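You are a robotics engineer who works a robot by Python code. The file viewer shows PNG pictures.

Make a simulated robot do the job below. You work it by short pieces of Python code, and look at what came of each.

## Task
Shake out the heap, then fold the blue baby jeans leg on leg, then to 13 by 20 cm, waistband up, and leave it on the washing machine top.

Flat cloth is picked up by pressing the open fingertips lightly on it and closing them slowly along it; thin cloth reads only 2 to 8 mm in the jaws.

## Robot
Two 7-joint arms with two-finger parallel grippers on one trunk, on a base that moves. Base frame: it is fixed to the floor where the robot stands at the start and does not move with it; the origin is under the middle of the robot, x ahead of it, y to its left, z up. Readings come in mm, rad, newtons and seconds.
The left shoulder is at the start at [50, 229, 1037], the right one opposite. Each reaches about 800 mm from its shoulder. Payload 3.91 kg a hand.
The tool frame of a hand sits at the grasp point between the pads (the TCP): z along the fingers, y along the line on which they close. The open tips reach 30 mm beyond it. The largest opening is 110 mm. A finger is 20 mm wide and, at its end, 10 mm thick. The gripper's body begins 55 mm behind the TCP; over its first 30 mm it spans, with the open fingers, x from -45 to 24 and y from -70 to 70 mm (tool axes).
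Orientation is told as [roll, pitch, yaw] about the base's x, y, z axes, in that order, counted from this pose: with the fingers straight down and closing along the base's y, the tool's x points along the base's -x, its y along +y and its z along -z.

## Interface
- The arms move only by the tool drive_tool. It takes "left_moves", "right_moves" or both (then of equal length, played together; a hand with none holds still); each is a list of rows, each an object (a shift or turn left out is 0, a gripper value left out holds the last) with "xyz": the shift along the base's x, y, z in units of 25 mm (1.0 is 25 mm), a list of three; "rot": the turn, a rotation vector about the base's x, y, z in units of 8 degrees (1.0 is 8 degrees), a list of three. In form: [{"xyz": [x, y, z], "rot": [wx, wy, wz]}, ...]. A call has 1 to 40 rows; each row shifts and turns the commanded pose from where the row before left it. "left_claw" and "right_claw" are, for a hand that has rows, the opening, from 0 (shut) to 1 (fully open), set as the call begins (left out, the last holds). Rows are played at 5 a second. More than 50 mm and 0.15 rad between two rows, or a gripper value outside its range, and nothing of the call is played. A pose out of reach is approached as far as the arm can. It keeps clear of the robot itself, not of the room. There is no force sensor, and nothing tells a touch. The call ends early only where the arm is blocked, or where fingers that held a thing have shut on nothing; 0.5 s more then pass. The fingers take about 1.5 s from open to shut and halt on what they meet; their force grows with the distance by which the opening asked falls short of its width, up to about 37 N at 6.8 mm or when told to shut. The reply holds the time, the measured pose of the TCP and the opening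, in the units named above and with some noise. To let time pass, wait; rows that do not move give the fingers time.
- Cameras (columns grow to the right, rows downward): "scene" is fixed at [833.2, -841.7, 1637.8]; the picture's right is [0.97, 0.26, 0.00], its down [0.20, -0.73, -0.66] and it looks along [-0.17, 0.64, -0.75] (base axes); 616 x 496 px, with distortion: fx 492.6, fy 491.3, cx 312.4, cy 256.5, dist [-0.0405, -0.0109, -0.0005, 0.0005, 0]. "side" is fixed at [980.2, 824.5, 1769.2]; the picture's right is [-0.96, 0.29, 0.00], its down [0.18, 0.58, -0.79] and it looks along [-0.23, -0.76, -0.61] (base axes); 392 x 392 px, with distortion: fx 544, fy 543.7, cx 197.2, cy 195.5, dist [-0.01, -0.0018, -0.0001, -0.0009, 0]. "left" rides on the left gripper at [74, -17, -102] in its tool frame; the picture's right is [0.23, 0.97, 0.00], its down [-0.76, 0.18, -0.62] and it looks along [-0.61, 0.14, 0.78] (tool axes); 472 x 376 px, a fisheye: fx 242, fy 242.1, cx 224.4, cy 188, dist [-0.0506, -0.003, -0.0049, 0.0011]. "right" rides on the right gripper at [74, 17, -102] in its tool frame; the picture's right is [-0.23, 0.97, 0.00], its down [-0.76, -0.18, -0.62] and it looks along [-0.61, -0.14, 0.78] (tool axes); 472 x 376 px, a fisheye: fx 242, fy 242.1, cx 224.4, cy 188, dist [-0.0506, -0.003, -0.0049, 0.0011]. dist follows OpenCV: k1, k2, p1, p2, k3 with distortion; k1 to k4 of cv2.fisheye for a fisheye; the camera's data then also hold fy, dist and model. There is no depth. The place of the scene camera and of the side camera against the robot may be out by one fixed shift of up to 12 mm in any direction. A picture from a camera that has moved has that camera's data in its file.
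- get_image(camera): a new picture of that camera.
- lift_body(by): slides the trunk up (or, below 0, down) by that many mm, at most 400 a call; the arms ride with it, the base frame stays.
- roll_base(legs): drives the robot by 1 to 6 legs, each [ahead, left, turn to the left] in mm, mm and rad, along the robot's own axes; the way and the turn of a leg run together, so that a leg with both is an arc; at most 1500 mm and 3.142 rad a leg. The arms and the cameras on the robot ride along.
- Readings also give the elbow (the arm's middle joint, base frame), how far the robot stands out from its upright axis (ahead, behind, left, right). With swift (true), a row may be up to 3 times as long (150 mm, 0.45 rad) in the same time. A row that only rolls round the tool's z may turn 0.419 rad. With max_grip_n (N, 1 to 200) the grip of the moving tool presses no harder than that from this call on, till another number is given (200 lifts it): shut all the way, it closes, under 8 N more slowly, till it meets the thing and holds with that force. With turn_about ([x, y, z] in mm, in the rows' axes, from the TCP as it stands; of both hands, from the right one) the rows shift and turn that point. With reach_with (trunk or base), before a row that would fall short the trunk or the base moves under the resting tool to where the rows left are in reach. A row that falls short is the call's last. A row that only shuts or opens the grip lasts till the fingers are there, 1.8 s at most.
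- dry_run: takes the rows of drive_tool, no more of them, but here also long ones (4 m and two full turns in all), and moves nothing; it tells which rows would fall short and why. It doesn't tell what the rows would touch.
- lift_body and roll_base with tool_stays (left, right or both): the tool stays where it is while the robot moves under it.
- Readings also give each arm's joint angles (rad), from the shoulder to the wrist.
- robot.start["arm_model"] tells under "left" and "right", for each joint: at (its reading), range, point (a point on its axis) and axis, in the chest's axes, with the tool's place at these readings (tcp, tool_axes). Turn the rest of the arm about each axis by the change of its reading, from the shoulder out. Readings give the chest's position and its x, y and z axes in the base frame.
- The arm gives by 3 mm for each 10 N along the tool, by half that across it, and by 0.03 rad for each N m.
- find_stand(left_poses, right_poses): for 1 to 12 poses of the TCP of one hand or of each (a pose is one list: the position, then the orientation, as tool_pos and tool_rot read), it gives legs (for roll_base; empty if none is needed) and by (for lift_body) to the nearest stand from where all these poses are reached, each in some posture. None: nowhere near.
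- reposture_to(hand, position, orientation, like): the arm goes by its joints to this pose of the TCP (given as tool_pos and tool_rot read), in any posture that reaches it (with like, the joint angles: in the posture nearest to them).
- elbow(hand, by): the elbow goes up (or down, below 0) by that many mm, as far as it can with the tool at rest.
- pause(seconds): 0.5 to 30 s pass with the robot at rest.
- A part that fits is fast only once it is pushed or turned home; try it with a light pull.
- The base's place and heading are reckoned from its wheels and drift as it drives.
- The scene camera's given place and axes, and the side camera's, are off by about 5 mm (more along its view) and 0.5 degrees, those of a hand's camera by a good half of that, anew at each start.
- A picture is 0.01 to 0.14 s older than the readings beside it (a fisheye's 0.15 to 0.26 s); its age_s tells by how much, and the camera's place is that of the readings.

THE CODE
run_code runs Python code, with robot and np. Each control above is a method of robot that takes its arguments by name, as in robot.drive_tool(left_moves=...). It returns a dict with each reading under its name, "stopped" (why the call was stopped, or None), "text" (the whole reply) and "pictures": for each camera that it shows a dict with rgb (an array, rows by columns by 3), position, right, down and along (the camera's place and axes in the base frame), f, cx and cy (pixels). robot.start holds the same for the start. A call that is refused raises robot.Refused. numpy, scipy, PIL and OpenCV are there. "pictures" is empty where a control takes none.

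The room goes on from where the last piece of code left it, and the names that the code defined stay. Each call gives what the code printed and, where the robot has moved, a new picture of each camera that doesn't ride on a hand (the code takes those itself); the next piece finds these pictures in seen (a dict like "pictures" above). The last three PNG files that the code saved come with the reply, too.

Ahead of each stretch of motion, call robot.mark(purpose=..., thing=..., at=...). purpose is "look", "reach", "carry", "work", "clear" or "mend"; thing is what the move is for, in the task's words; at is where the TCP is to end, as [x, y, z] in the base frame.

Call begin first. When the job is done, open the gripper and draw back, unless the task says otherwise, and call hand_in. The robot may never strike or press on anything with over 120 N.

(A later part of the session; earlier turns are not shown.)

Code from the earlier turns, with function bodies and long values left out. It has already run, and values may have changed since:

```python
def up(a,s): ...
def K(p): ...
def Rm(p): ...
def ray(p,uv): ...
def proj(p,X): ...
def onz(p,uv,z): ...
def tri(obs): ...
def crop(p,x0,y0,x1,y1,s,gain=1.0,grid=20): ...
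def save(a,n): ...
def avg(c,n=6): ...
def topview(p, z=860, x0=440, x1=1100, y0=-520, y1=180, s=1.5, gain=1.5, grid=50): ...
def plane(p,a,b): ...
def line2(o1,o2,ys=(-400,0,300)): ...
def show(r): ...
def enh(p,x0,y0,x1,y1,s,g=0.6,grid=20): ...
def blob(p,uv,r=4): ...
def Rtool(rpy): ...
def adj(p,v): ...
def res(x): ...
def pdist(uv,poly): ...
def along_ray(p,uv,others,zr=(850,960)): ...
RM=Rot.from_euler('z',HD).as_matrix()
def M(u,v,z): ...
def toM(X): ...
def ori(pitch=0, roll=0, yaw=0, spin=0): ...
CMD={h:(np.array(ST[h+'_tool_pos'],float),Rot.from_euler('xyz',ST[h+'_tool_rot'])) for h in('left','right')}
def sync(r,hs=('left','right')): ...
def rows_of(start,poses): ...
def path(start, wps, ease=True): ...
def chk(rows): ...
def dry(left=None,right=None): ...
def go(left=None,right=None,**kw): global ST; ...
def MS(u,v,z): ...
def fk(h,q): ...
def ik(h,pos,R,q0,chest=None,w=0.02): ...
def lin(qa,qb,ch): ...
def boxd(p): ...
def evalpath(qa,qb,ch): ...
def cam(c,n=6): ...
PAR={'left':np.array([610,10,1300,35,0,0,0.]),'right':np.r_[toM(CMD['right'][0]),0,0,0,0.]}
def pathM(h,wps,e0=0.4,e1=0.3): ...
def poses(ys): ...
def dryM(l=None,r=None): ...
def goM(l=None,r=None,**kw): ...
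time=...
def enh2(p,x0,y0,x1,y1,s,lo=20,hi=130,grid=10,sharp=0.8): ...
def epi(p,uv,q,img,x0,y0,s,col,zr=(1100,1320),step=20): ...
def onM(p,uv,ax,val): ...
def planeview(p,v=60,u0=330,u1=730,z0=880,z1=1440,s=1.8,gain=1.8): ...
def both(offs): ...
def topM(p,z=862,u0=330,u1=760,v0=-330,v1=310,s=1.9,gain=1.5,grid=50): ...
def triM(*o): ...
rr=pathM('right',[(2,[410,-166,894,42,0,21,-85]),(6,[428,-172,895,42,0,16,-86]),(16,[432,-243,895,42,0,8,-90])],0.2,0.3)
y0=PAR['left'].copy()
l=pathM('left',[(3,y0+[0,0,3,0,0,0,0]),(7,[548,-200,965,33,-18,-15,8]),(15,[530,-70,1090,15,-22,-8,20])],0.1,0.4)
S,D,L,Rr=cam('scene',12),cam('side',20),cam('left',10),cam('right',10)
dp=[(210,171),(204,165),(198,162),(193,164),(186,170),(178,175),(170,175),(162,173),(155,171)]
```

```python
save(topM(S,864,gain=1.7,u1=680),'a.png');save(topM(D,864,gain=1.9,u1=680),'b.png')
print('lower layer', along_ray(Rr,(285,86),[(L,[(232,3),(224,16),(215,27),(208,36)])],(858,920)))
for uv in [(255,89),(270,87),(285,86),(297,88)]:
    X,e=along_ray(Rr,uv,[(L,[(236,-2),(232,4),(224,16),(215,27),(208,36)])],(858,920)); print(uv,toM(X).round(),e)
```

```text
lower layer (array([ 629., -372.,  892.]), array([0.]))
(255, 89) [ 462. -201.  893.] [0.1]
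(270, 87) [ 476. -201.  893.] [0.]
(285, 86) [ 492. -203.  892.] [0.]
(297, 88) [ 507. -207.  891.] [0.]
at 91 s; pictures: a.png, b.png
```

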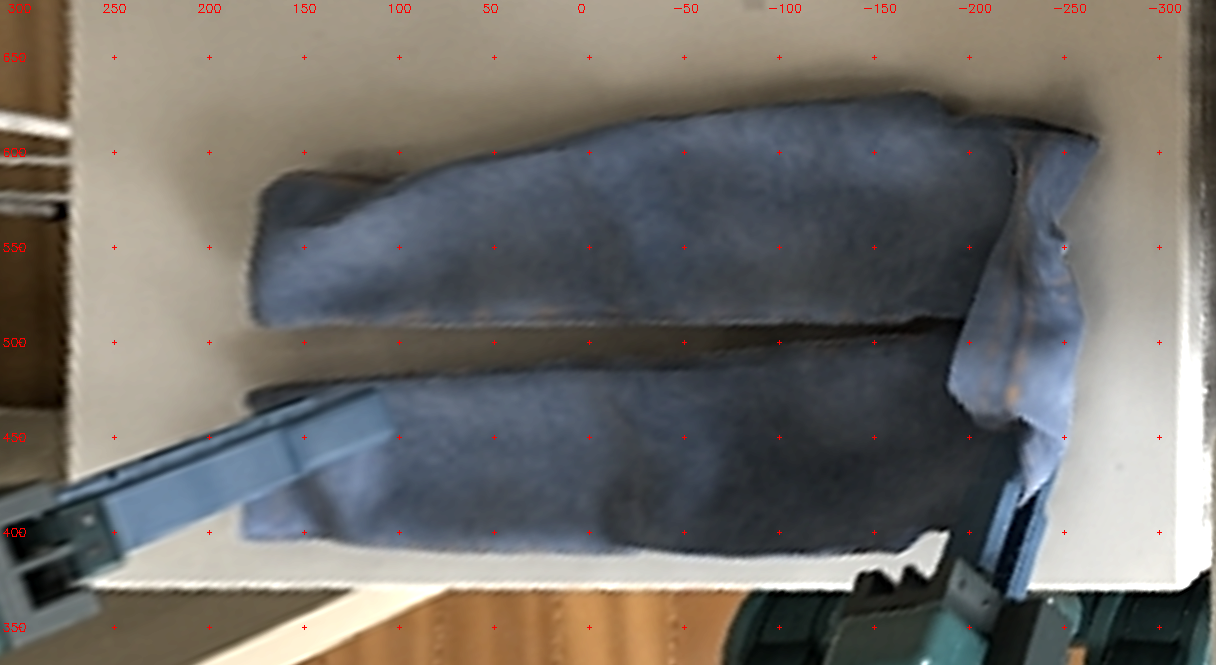

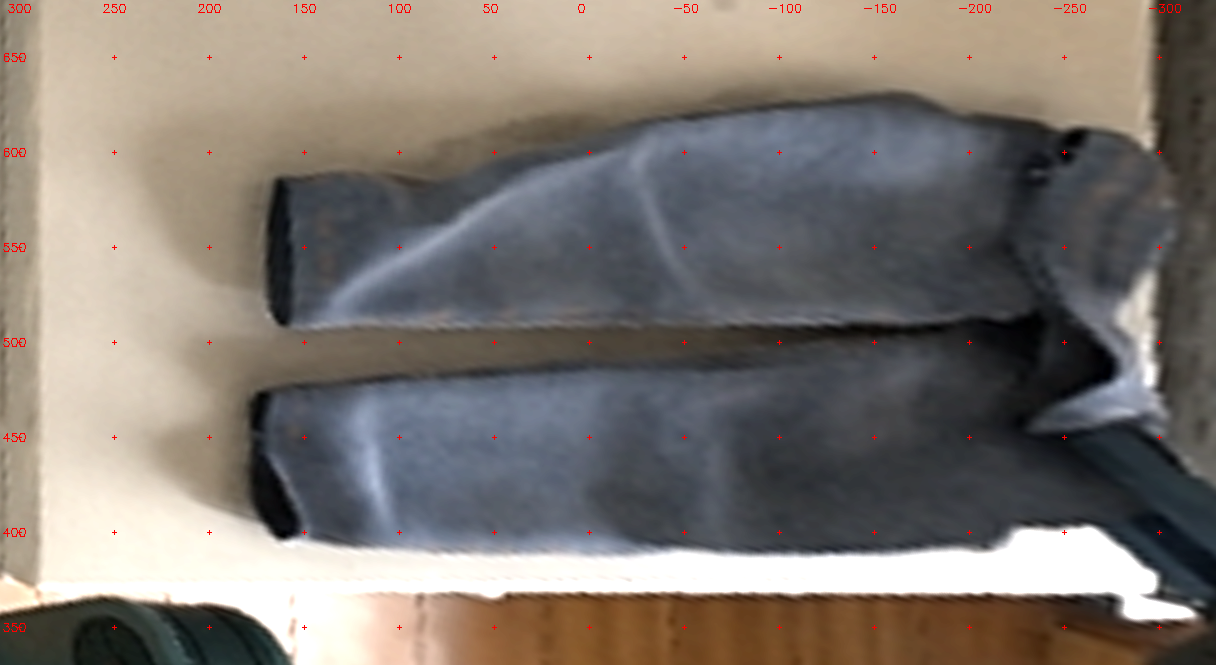

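```python
l=pathM('left',[(12,[495,98,945,0,0,0,90]),(17,[495,100,888,0,0,0,90]),(18,[495,100,888,0,0,0,90]),(25,[497,155,888,0,0,0,90])],0.5,0.2)
rr=pathM('right',[(5,[392,-249,940,42,0,8,-90]),(14,[440,-200,985,20,-16,4,-90]),(25,[497,-105,945,0,-33,0,-90])],0.3,0.3)
if dryM(l,rr):
    robot.mark(purpose='work',thing='draw the jeans straight by the legs',at=M(*l[-1][:3]).tolist())
    r=goM(l,rr,left_claw=1.0); time.sleep(0.5)
    S,D,Rr=cam('scene',6),cam('side',12),cam('right',8)
    save(np.vstack([topM(S,864,gain=1.7,u1=680),topM(D,864,gain=1.9,u1=680)]),'a.png')
    save(enh(Rr,60,0,400,260,3.3,0.8),'b.png')
```

```text
left (np.float64(22.9), np.float64(0.154))
right (np.float64(15.6), np.float64(0.072))
every row is in reach
Traceback (most recent call last):
  File "code47", line 6, in <module>
    r=goM(l,rr,left_claw=1.0); time.sleep(0.5)
  File "code26", line 14, in goM
    res=go(poses(l),poses(r),**kw)
  File "code12", line 37, in go
    r=robot.drive_tool(**kw); ST=r
Refused: row 5 steps farther than a row can; nothing moved
at 91 s; pictures: scene, side
```

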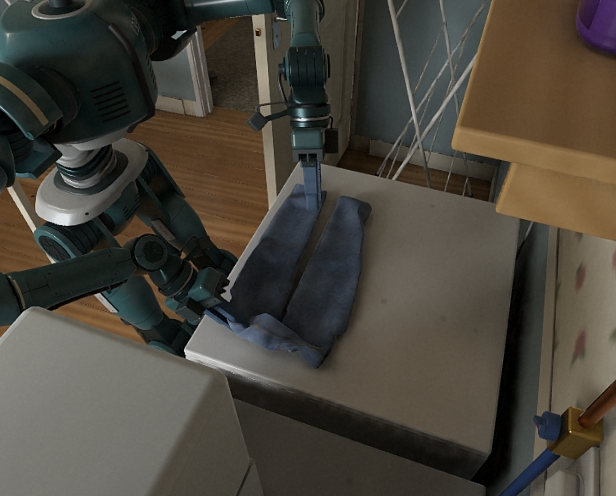

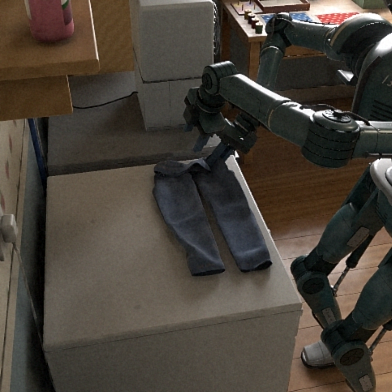

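```python
def dryM(l=None,r=None,swift=False):
    ok=True
    for h,y in(('left',l),('right',r)):
        if y is not None:
            c=chk(rows_of(CMD[h],poses(y))); print(h,float(c[0]),float(c[1])); ok&=swift or (c[0]<49.5 and c[1]<0.149)
    return 'every row' in dry(poses(l),poses(r))['text'] and ok
l=pathM('left',[(14,[495,98,945,0,0,0,90]),(19,[495,100,888,0,0,0,90]),(20,[495,100,888,0,0,0,90]),(27,[497,155,888,0,0,0,90])],0.5,0.2)
rr=pathM('right',[(5,[392,-249,940,42,0,8,-90]),(15,[440,-200,985,20,-16,4,-90]),(27,[497,-105,945,0,-33,0,-90])],0.3,0.3)
if dryM(l,rr):
    robot.mark(purpose='work',thing='draw the jeans straight by the legs',at=M(*l[-1][:3]).tolist())
    r=goM(l,rr,left_claw=1.0); time.sleep(0.5)
    S,D,Rr=cam('scene',6),cam('side',12),cam('right',8)
    save(np.vstack([topM(S,864,gain=1.7,u1=680),topM(D,864,gain=1.9,u1=680)]),'a.png')
    save(enh(Rr,60,0,400,260,3.3,0.8),'b.png')
```

```text
left 19.5 0.132
right 15.7 0.065
every row is in reach
left M [496.8 154.7 888.7] err [-0.3 -0.3  0.7] 0.003 w 109.6 elbow [ 341.  374. 1213.]
right M [ 498.2 -104.9  945.4] err [1.2 0.  0.4] 0.004 w 13.9 elbow [ 371. -258. 1198.]
stopped None t 96.9 chest [168.6, -119.8, 1198.1]
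at 97 s; pictures: scene, side, a.png, b.png
```

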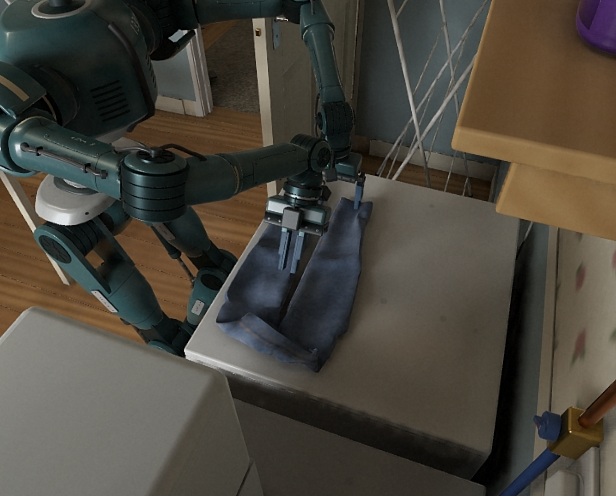

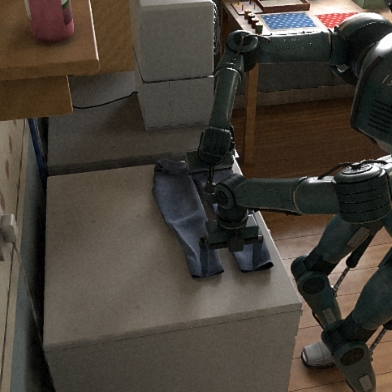

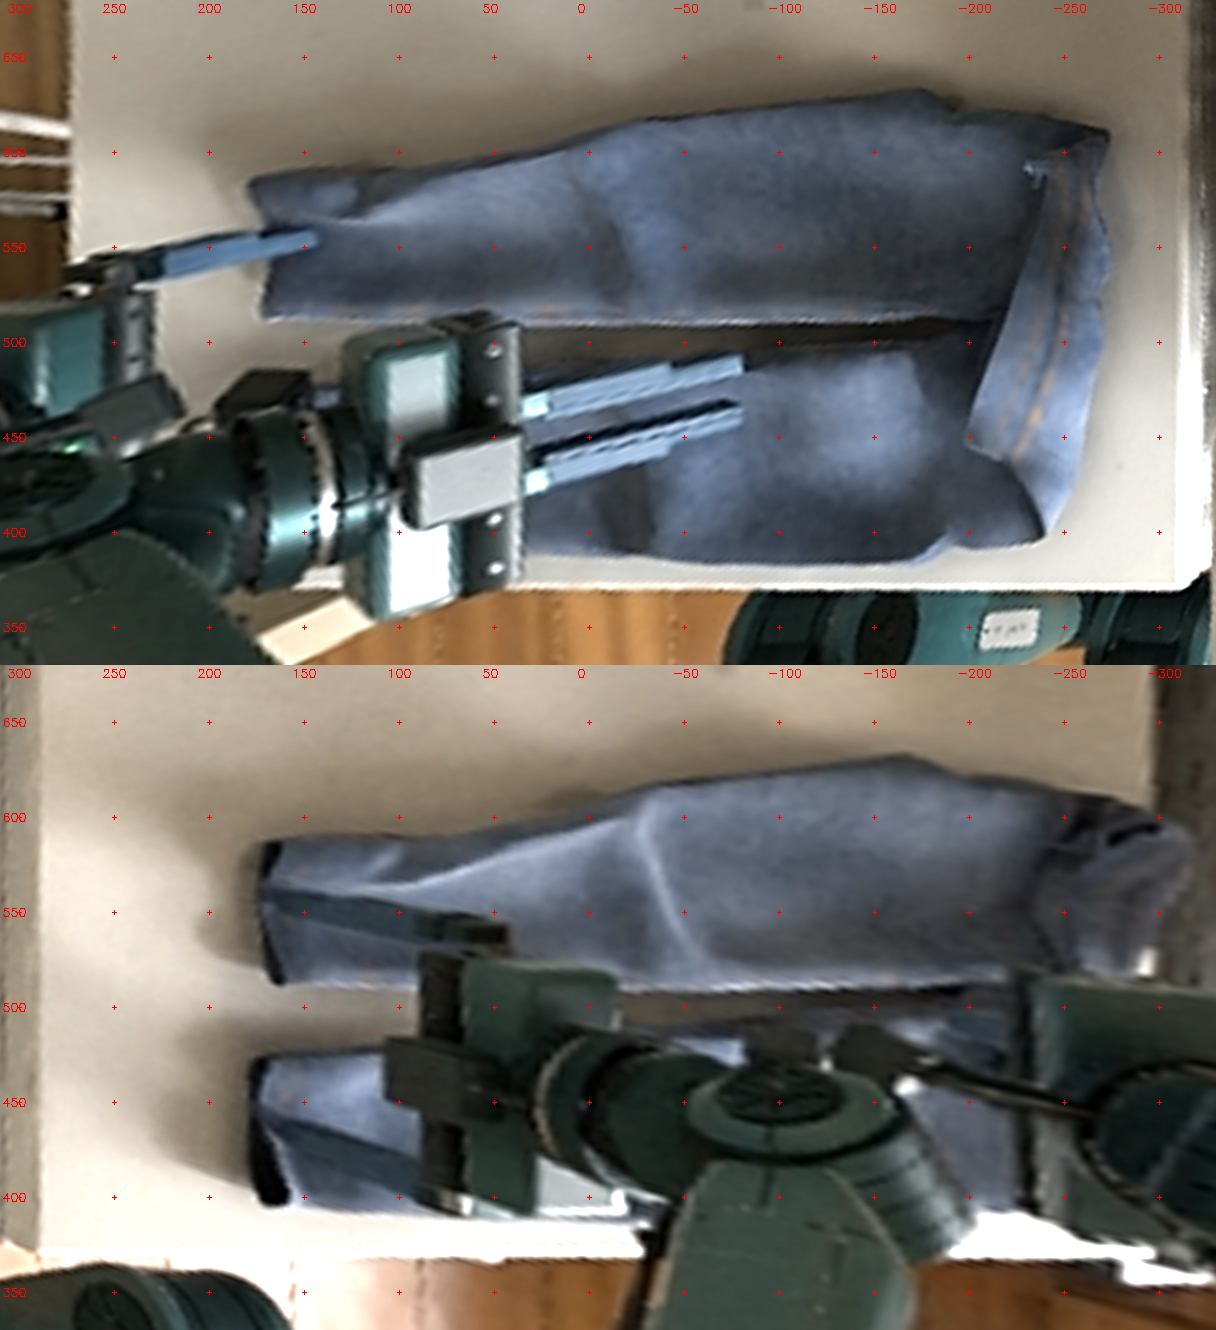

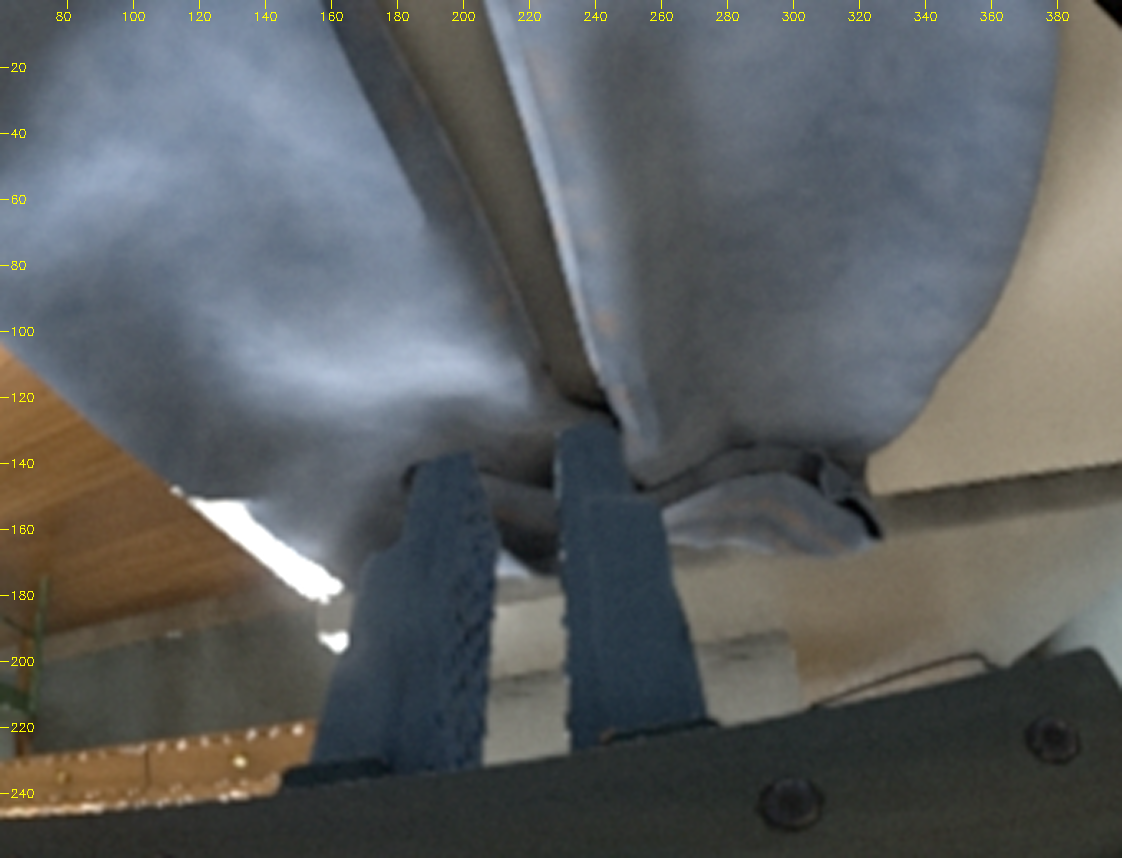

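```python
y=PAR['left'].copy(); y[2]=884; y[1]=152
robot.mark(purpose='work',thing='draw the jeans straight by the legs',at=M(497,207,884).tolist())
r=goM([ (PAR['left']+y)/2,y],None)
L=cam('left',6); save(enh(L,40,20,420,280,3,0.8),'a.png')
```

```text
left M [496.4 152.4 885.9] err [-0.6  0.4  1.9] 0.002 w 109.6 elbow [ 342.  372. 1211.]
stopped None t 97.5 chest [168.5, -119.8, 1198.0]
at 98 s; pictures: scene, side, a.png
```

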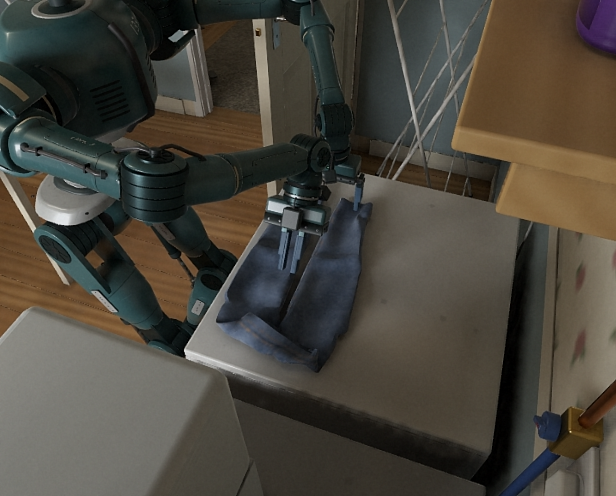

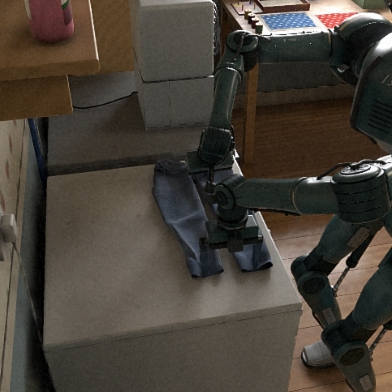

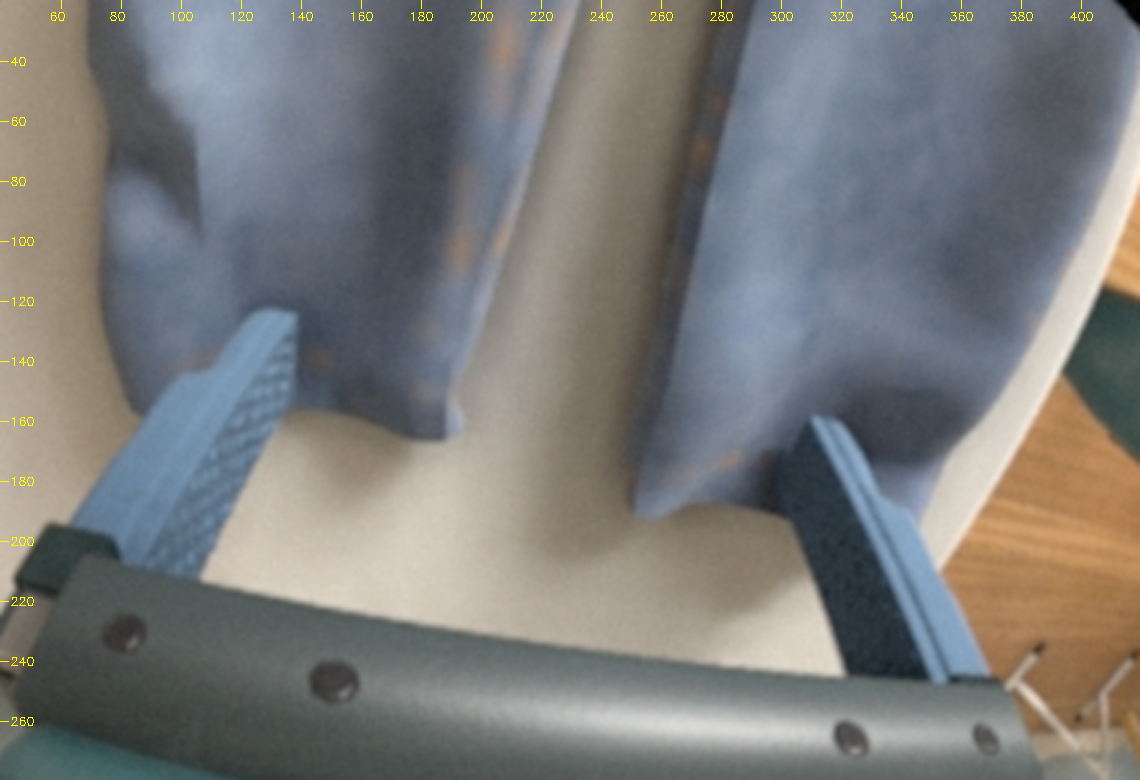

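```python
l=pathM('left',[(1,[497,153,882.5,0,0,0,90]),(9,[498,208,882.5,0,0,0,90])],0.3,0.2)
r=goM(l,None); time.sleep(0.5)
S,D,Rr=cam('scene',8),cam('side',12),cam('right',8)
save(np.vstack([topM(S,864,gain=1.7,u1=680),topM(D,864,gain=1.9,u1=680)]),'a.png')
save(enh(Rr,60,0,400,260,3.3,0.8),'b.png')
```

```text
left M [497.2 206.3 885.3] err [-0.9 -1.6  2.8] 0.009 w 109.6 elbow [ 321.  409. 1211.]
stopped None t 99.6 chest [168.3, -119.9, 1198.0]
at 100 s; pictures: scene, side, a.png, b.png
```

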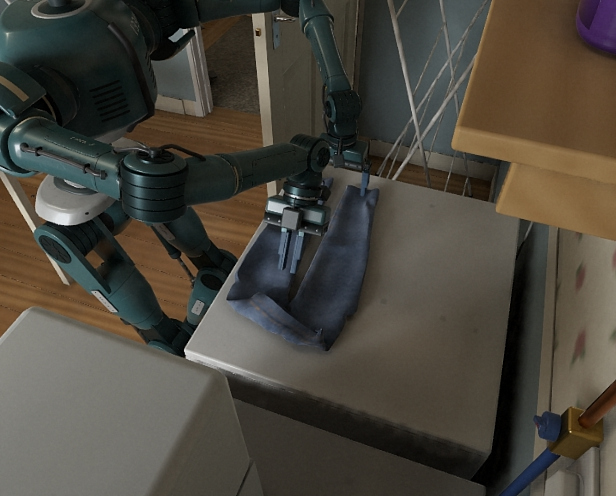

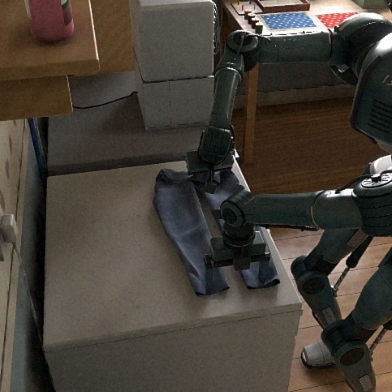

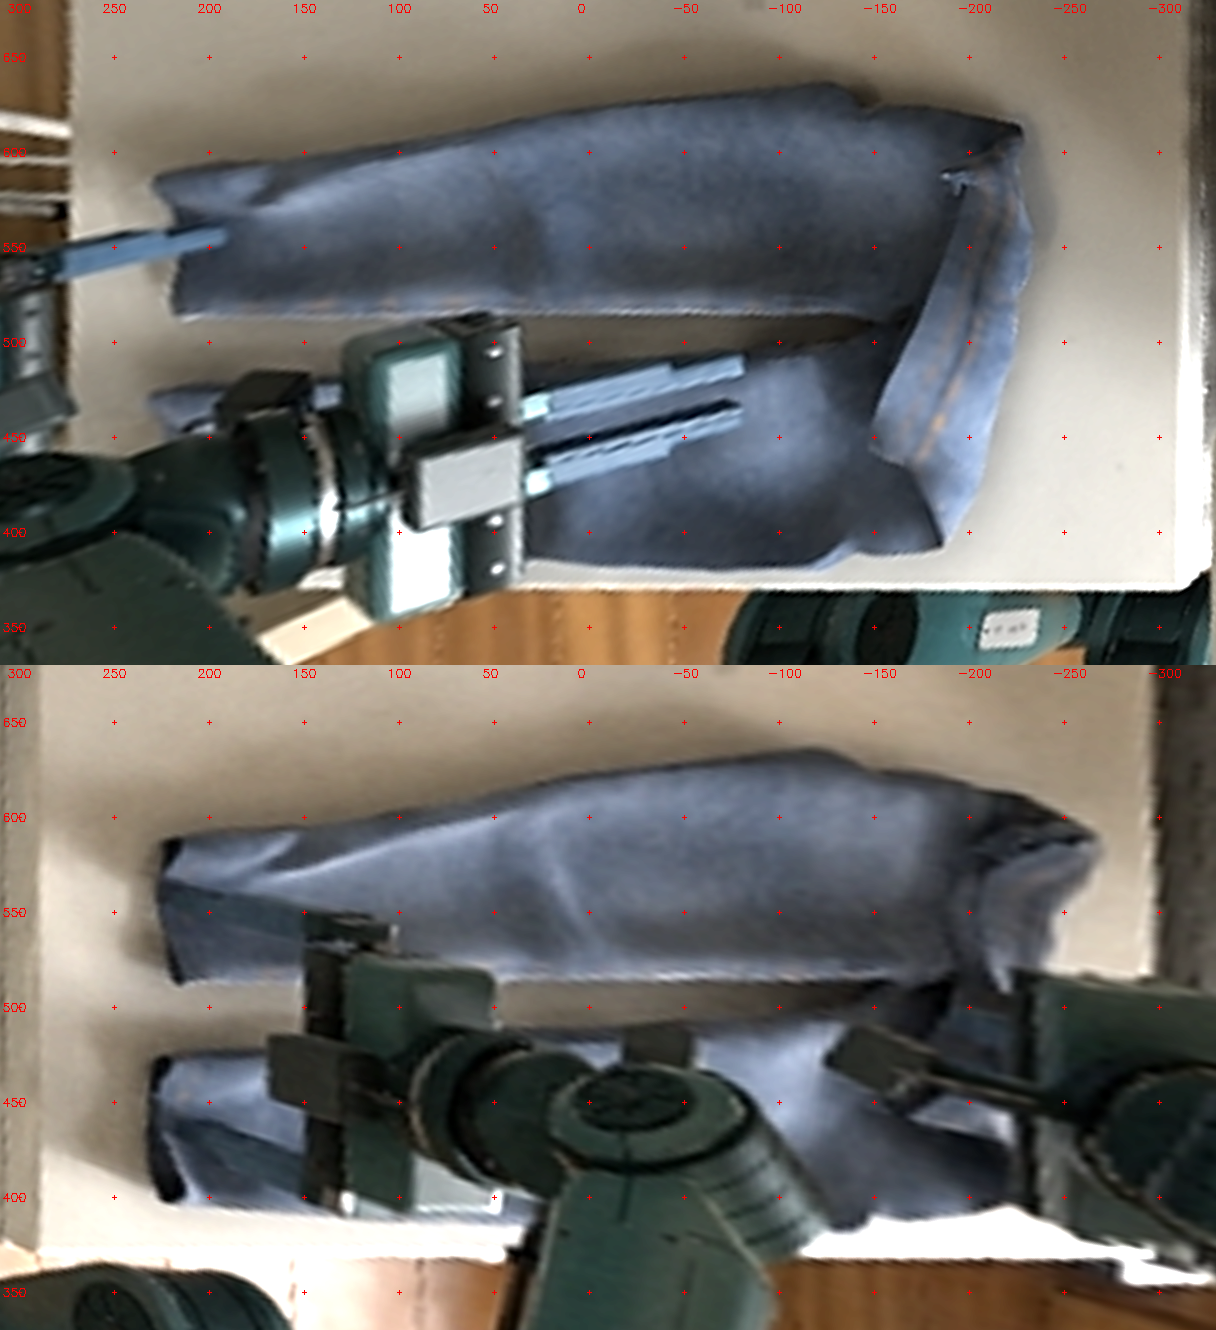

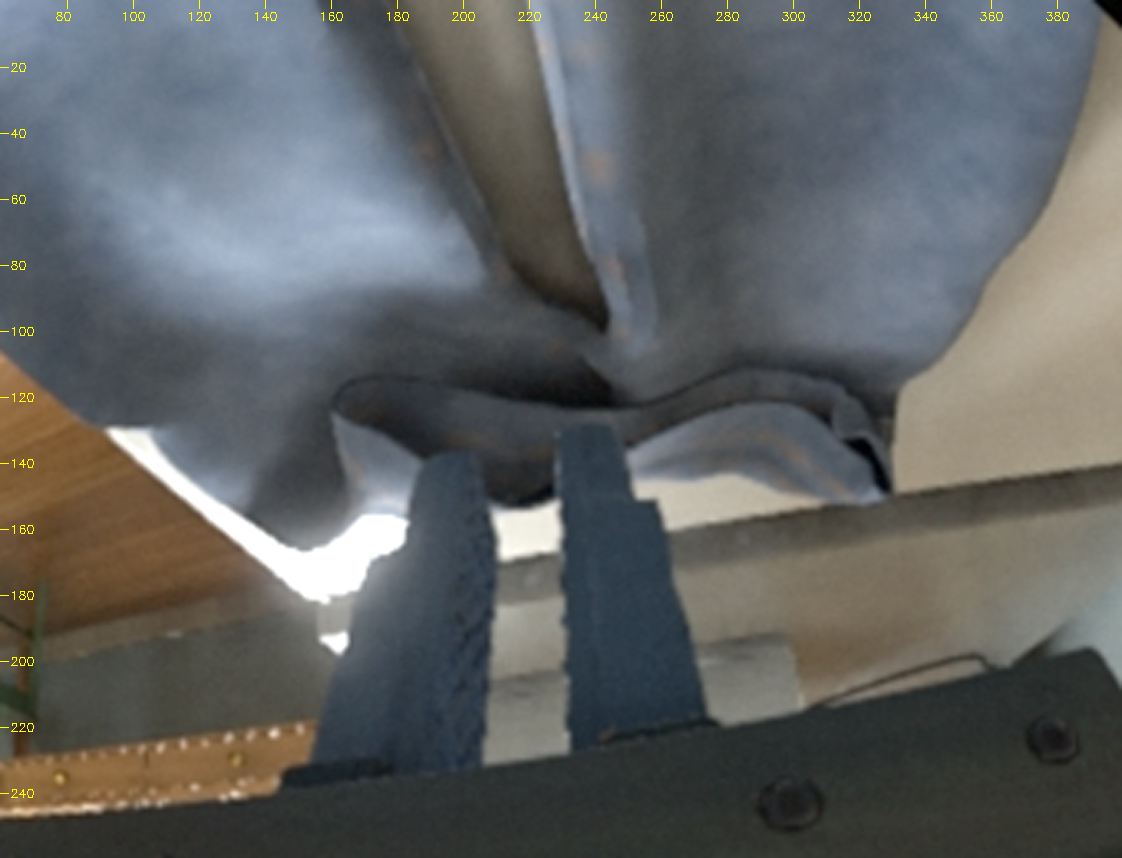

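```python
Rr=cam('right',14); save(enh2(Rr,140,70,350,180,6,40,190,10),'a.png')
Rs=dict(Rr); Rs['position']=Rr['position']+RM@np.array([1,47,0.])
for n,a,c in [('B',(161,124),(182,147)),('mid',(245,122),(251,148)),('far',(287,111),(286,133)),('A',(329,149),(326,163)),('crotch',(243,100),(245,125))]: print(n,triM((Rr,a),(Rs,c)))
for uv in [(175,114),(200,117),(225,122),(245,122),(265,117),(287,111),(310,114)]:
    print(uv,[toM(onz(Rr,uv,z)[0]).round().tolist() for z in (865,875,885)])
sp=[(250,299),(252,295),(258,292),(264,294),(280,307),(296,320),(312,331),(322,332)]
save(enh2(S,215,270,345,360,9,20,170),'b.png')
print(toM(Rr['position']))
```

```text
B (array([ 449., -135.,  874.]), [1.7, 1.7])
mid (array([ 514., -150.,  882.]), [0.8, 0.8])
far (array([ 562., -201.,  842.]), [0.7, 0.7])
A (array([ 629., -296.,  854.]), [2.9, 2.9])
crotch (array([ 515., -176.,  837.]), [1.3, 1.3])
(175, 114) [[458.0, -140.0, 865.0], [463.0, -128.0, 875.0], [467.0, -116.0, 885.0]]
(200, 117) [[477.0, -153.0, 865.0], [480.0, -139.0, 875.0], [483.0, -126.0, 885.0]]
(225, 122) [[496.0, -169.0, 865.0], [497.0, -154.0, 875.0], [499.0, -140.0, 885.0]]
(245, 122) [[514.0, -175.0, 865.0], [514.0, -160.0, 875.0], [514.0, -145.0, 885.0]]
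(265, 117) [[533.0, -173.0, 865.0], [531.0, -158.0, 875.0], [530.0, -143.0, 885.0]]
(287, 111) [[554.0, -169.0, 865.0], [551.0, -155.0, 875.0], [548.0, -140.0, 885.0]]
(310, 114) [[578.0, -180.0, 865.0], [573.0, -164.0, 875.0], [568.0, -149.0, 885.0]]
[514.281  13.496 991.7  ]
at 100 s; pictures: a.png, b.png
```

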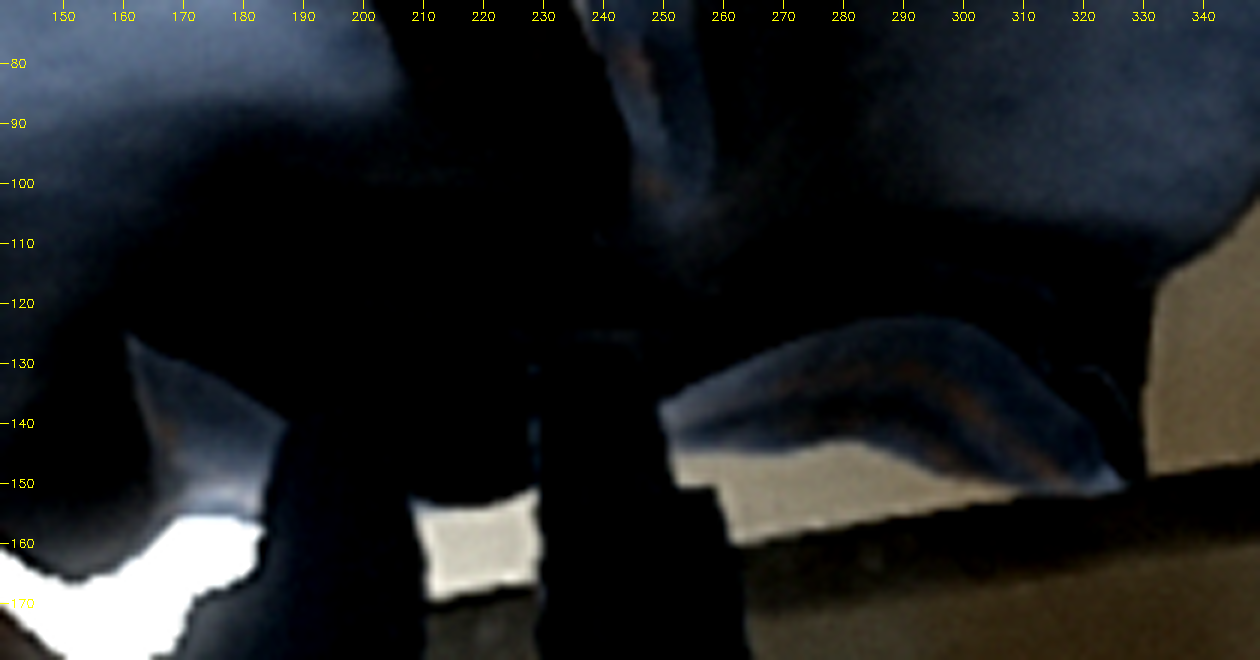

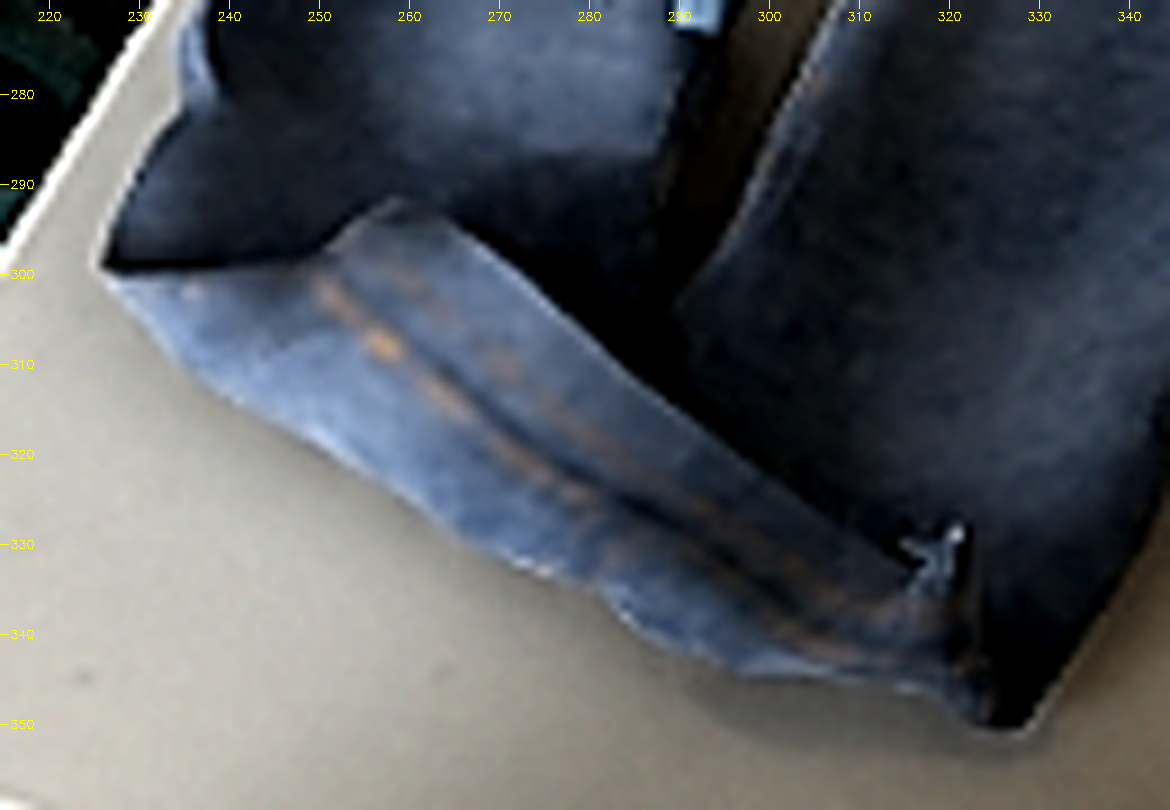

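```python
rr=pathM('right',[(7,[503,-128,886.5,0,-33,0,-90])],0.4,0.15)
if dryM(None,rr):
    robot.mark(purpose='work',thing='turn the waistband out flat',at=M(512,-285,888).tolist())
    r=goM(None,rr,right_claw=0.38)
    Rr=cam('right',8); save(enh(Rr,80,40,400,260,3.5,0.7),'a.png')
```

```text
right 12.2 0.0
every row is in reach
right M [ 504.1 -128.1  886.6] err [ 1.1 -0.1  0.1] 0.007 w 41.9 elbow [ 369. -263. 1167.]
stopped None t 101.5 chest [168.3, -120.0, 1198.0]
at 102 s; pictures: scene, side, a.png
```

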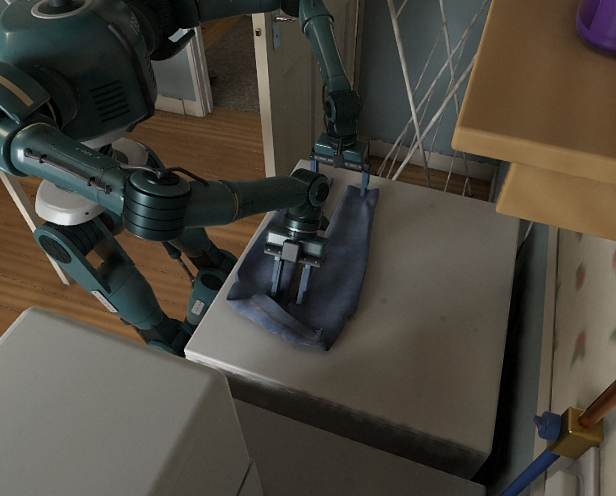

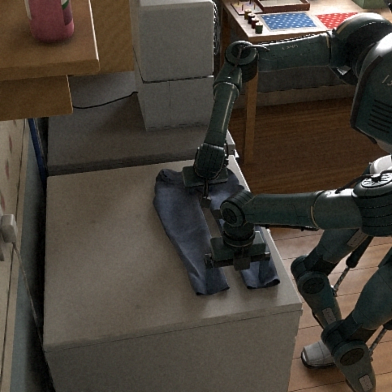

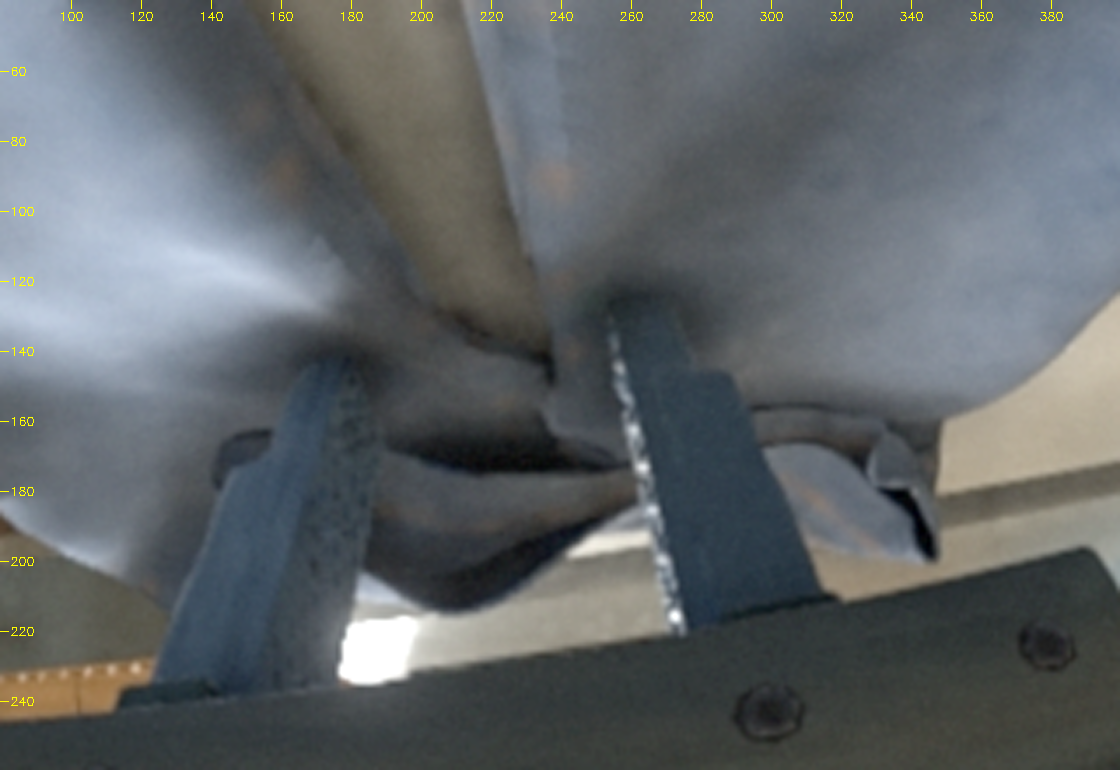

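```python
Rp=dict(Rs); Rp['position']=Rs['position']-RM@np.array([1,47,0.])
low=[(161,124),(165,117),(175,114),(200,117),(225,122),(245,122),(265,117),(287,111),(310,114)]
upp=[(161,124),(175,132),(187,140),(207,152),(218,154),(230,150),(250,136),(270,127),(290,122),(305,125),(320,139)]
for uv in [(150,164),(192,169),(205,172),(225,174),(250,174),(300,156),(320,158)]:
    X,e=along_ray(Rr,uv,[(Rp,low)],(852,915)); print('low',uv,toM(X).round(),e)
for uv in [(190,208),(210,214),(230,206),(245,193),(258,184),(302,168),(318,169)]:
    X,e=along_ray(Rr,uv,[(Rp,upp)],(852,915)); print('up',uv,toM(X).round(),e)
```

```text
low (150, 164) [ 446. -154.  853.] [0.2]
low (192, 169) [ 478. -156.  863.] [0.1]
low (205, 172) [ 486. -159.  866.] [0.1]
low (225, 174) [ 499. -167.  867.] [0.2]
low (250, 174) [ 516. -168.  870.] [0.3]
low (300, 156) [ 557. -179.  858.] [0.]
low (320, 158) [ 573. -183.  861.] [0.2]
up (190, 208) [ 472. -165.  888.] [0.2]
up (210, 214) [ 482. -176.  892.] [0.3]
up (230, 206) [ 497. -181.  887.] [0.1]
up (245, 193) [ 510. -188.  877.] [0.1]
up (258, 184) [ 521. -190.  871.] [0.2]
up (302, 168) [ 558. -193.  863.] [0.2]
up (318, 169) [ 574. -202.  863.] [0.1]
at 102 s; pictures: none, as the robot has not moved
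```

```python
rr=pathM('right',[(2,[496,-122,901,0,-33,0,-90]),(5,[484,-120,899,0,-33,0,-90]),(8,[482,-135,887,0,-33,0,-90]),(13,[482,-178,887,0,-33,0,-90])],0.8,0.5)
if dryM(None,rr):
    r=goM(None,rr,right_claw=0.0)
    S,Rr=cam('scene',4),cam('right',4); save(enh(Rr,80,40,400,260,3,0.7),'a.png'); save(enh(S,200,260,360,380,5,0.8),'b.png')
```

```text
right 10.5 0.0
every row is in reach
right M [ 483.1 -178.3  887.3] err [ 1.  -0.4  0.3] 0.004 w 0.0 elbow [ 357. -315. 1176.]
stopped None t 104.6 chest [168.3, -120.0, 1198.0]
at 105 s; pictures: scene, side, a.png, b.png
```

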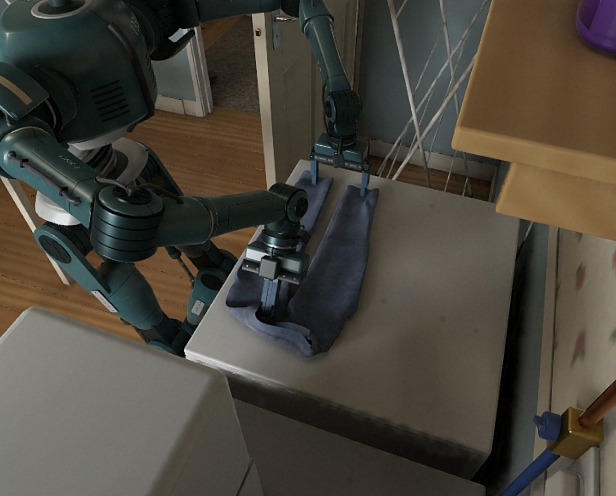

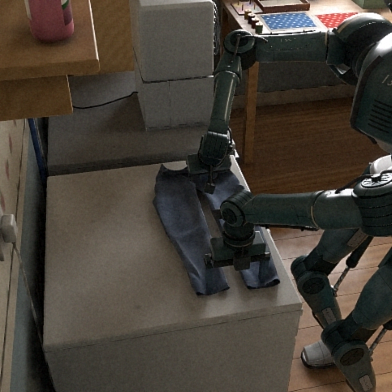

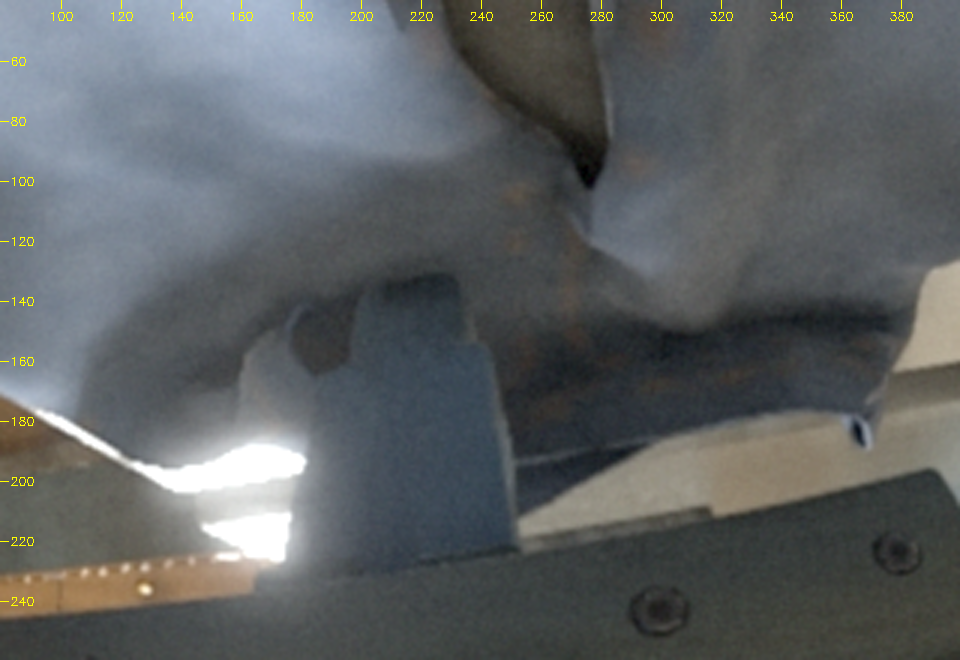

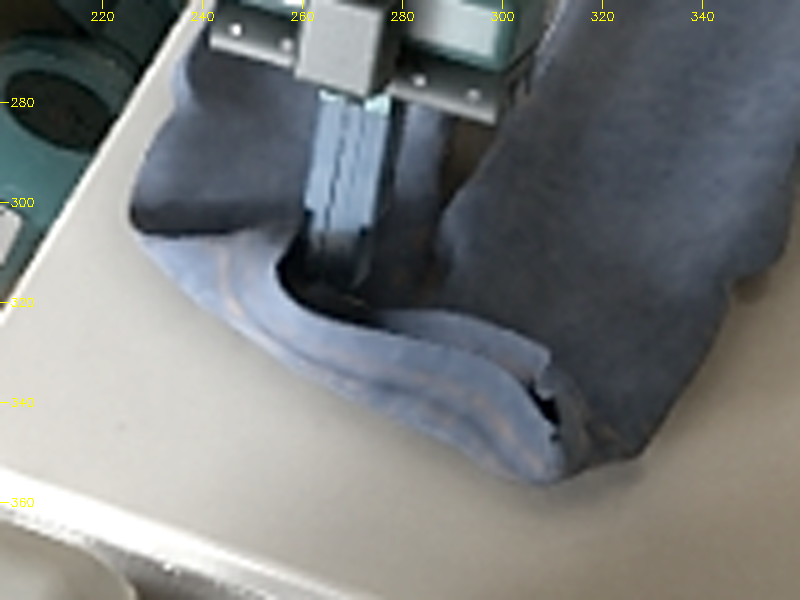

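```python
rr=pathM('right',[(6,[515,-188,888,0,-33,0,-90]),(18,[512,-282,887.5,0,-25,0,-90])],0.8,0.3)
if dryM(None,rr):
    r=goM(None,rr,right_claw=0.77)
    S,D,Rr=cam('scene',4),cam('side',8),cam('right',4); save(enh(Rr,60,20,420,280,3,0.7),'a.png'); save(enh(S,190,250,370,400,5,0.8),'b.png');save(enh(D,130,110,290,300,5,0.7),'c.png')
```

```text
right 10.2 0.016
every row is in reach
right M [ 513.2 -282.   887.2] err [ 1.2 -0.1 -0.3] 0.005 w 84.5 elbow [ 320. -392. 1185.]
stopped None t 108.7 chest [168.3, -120.0, 1198.0]
at 109 s; pictures: scene, side, a.png, b.png, c.png
```

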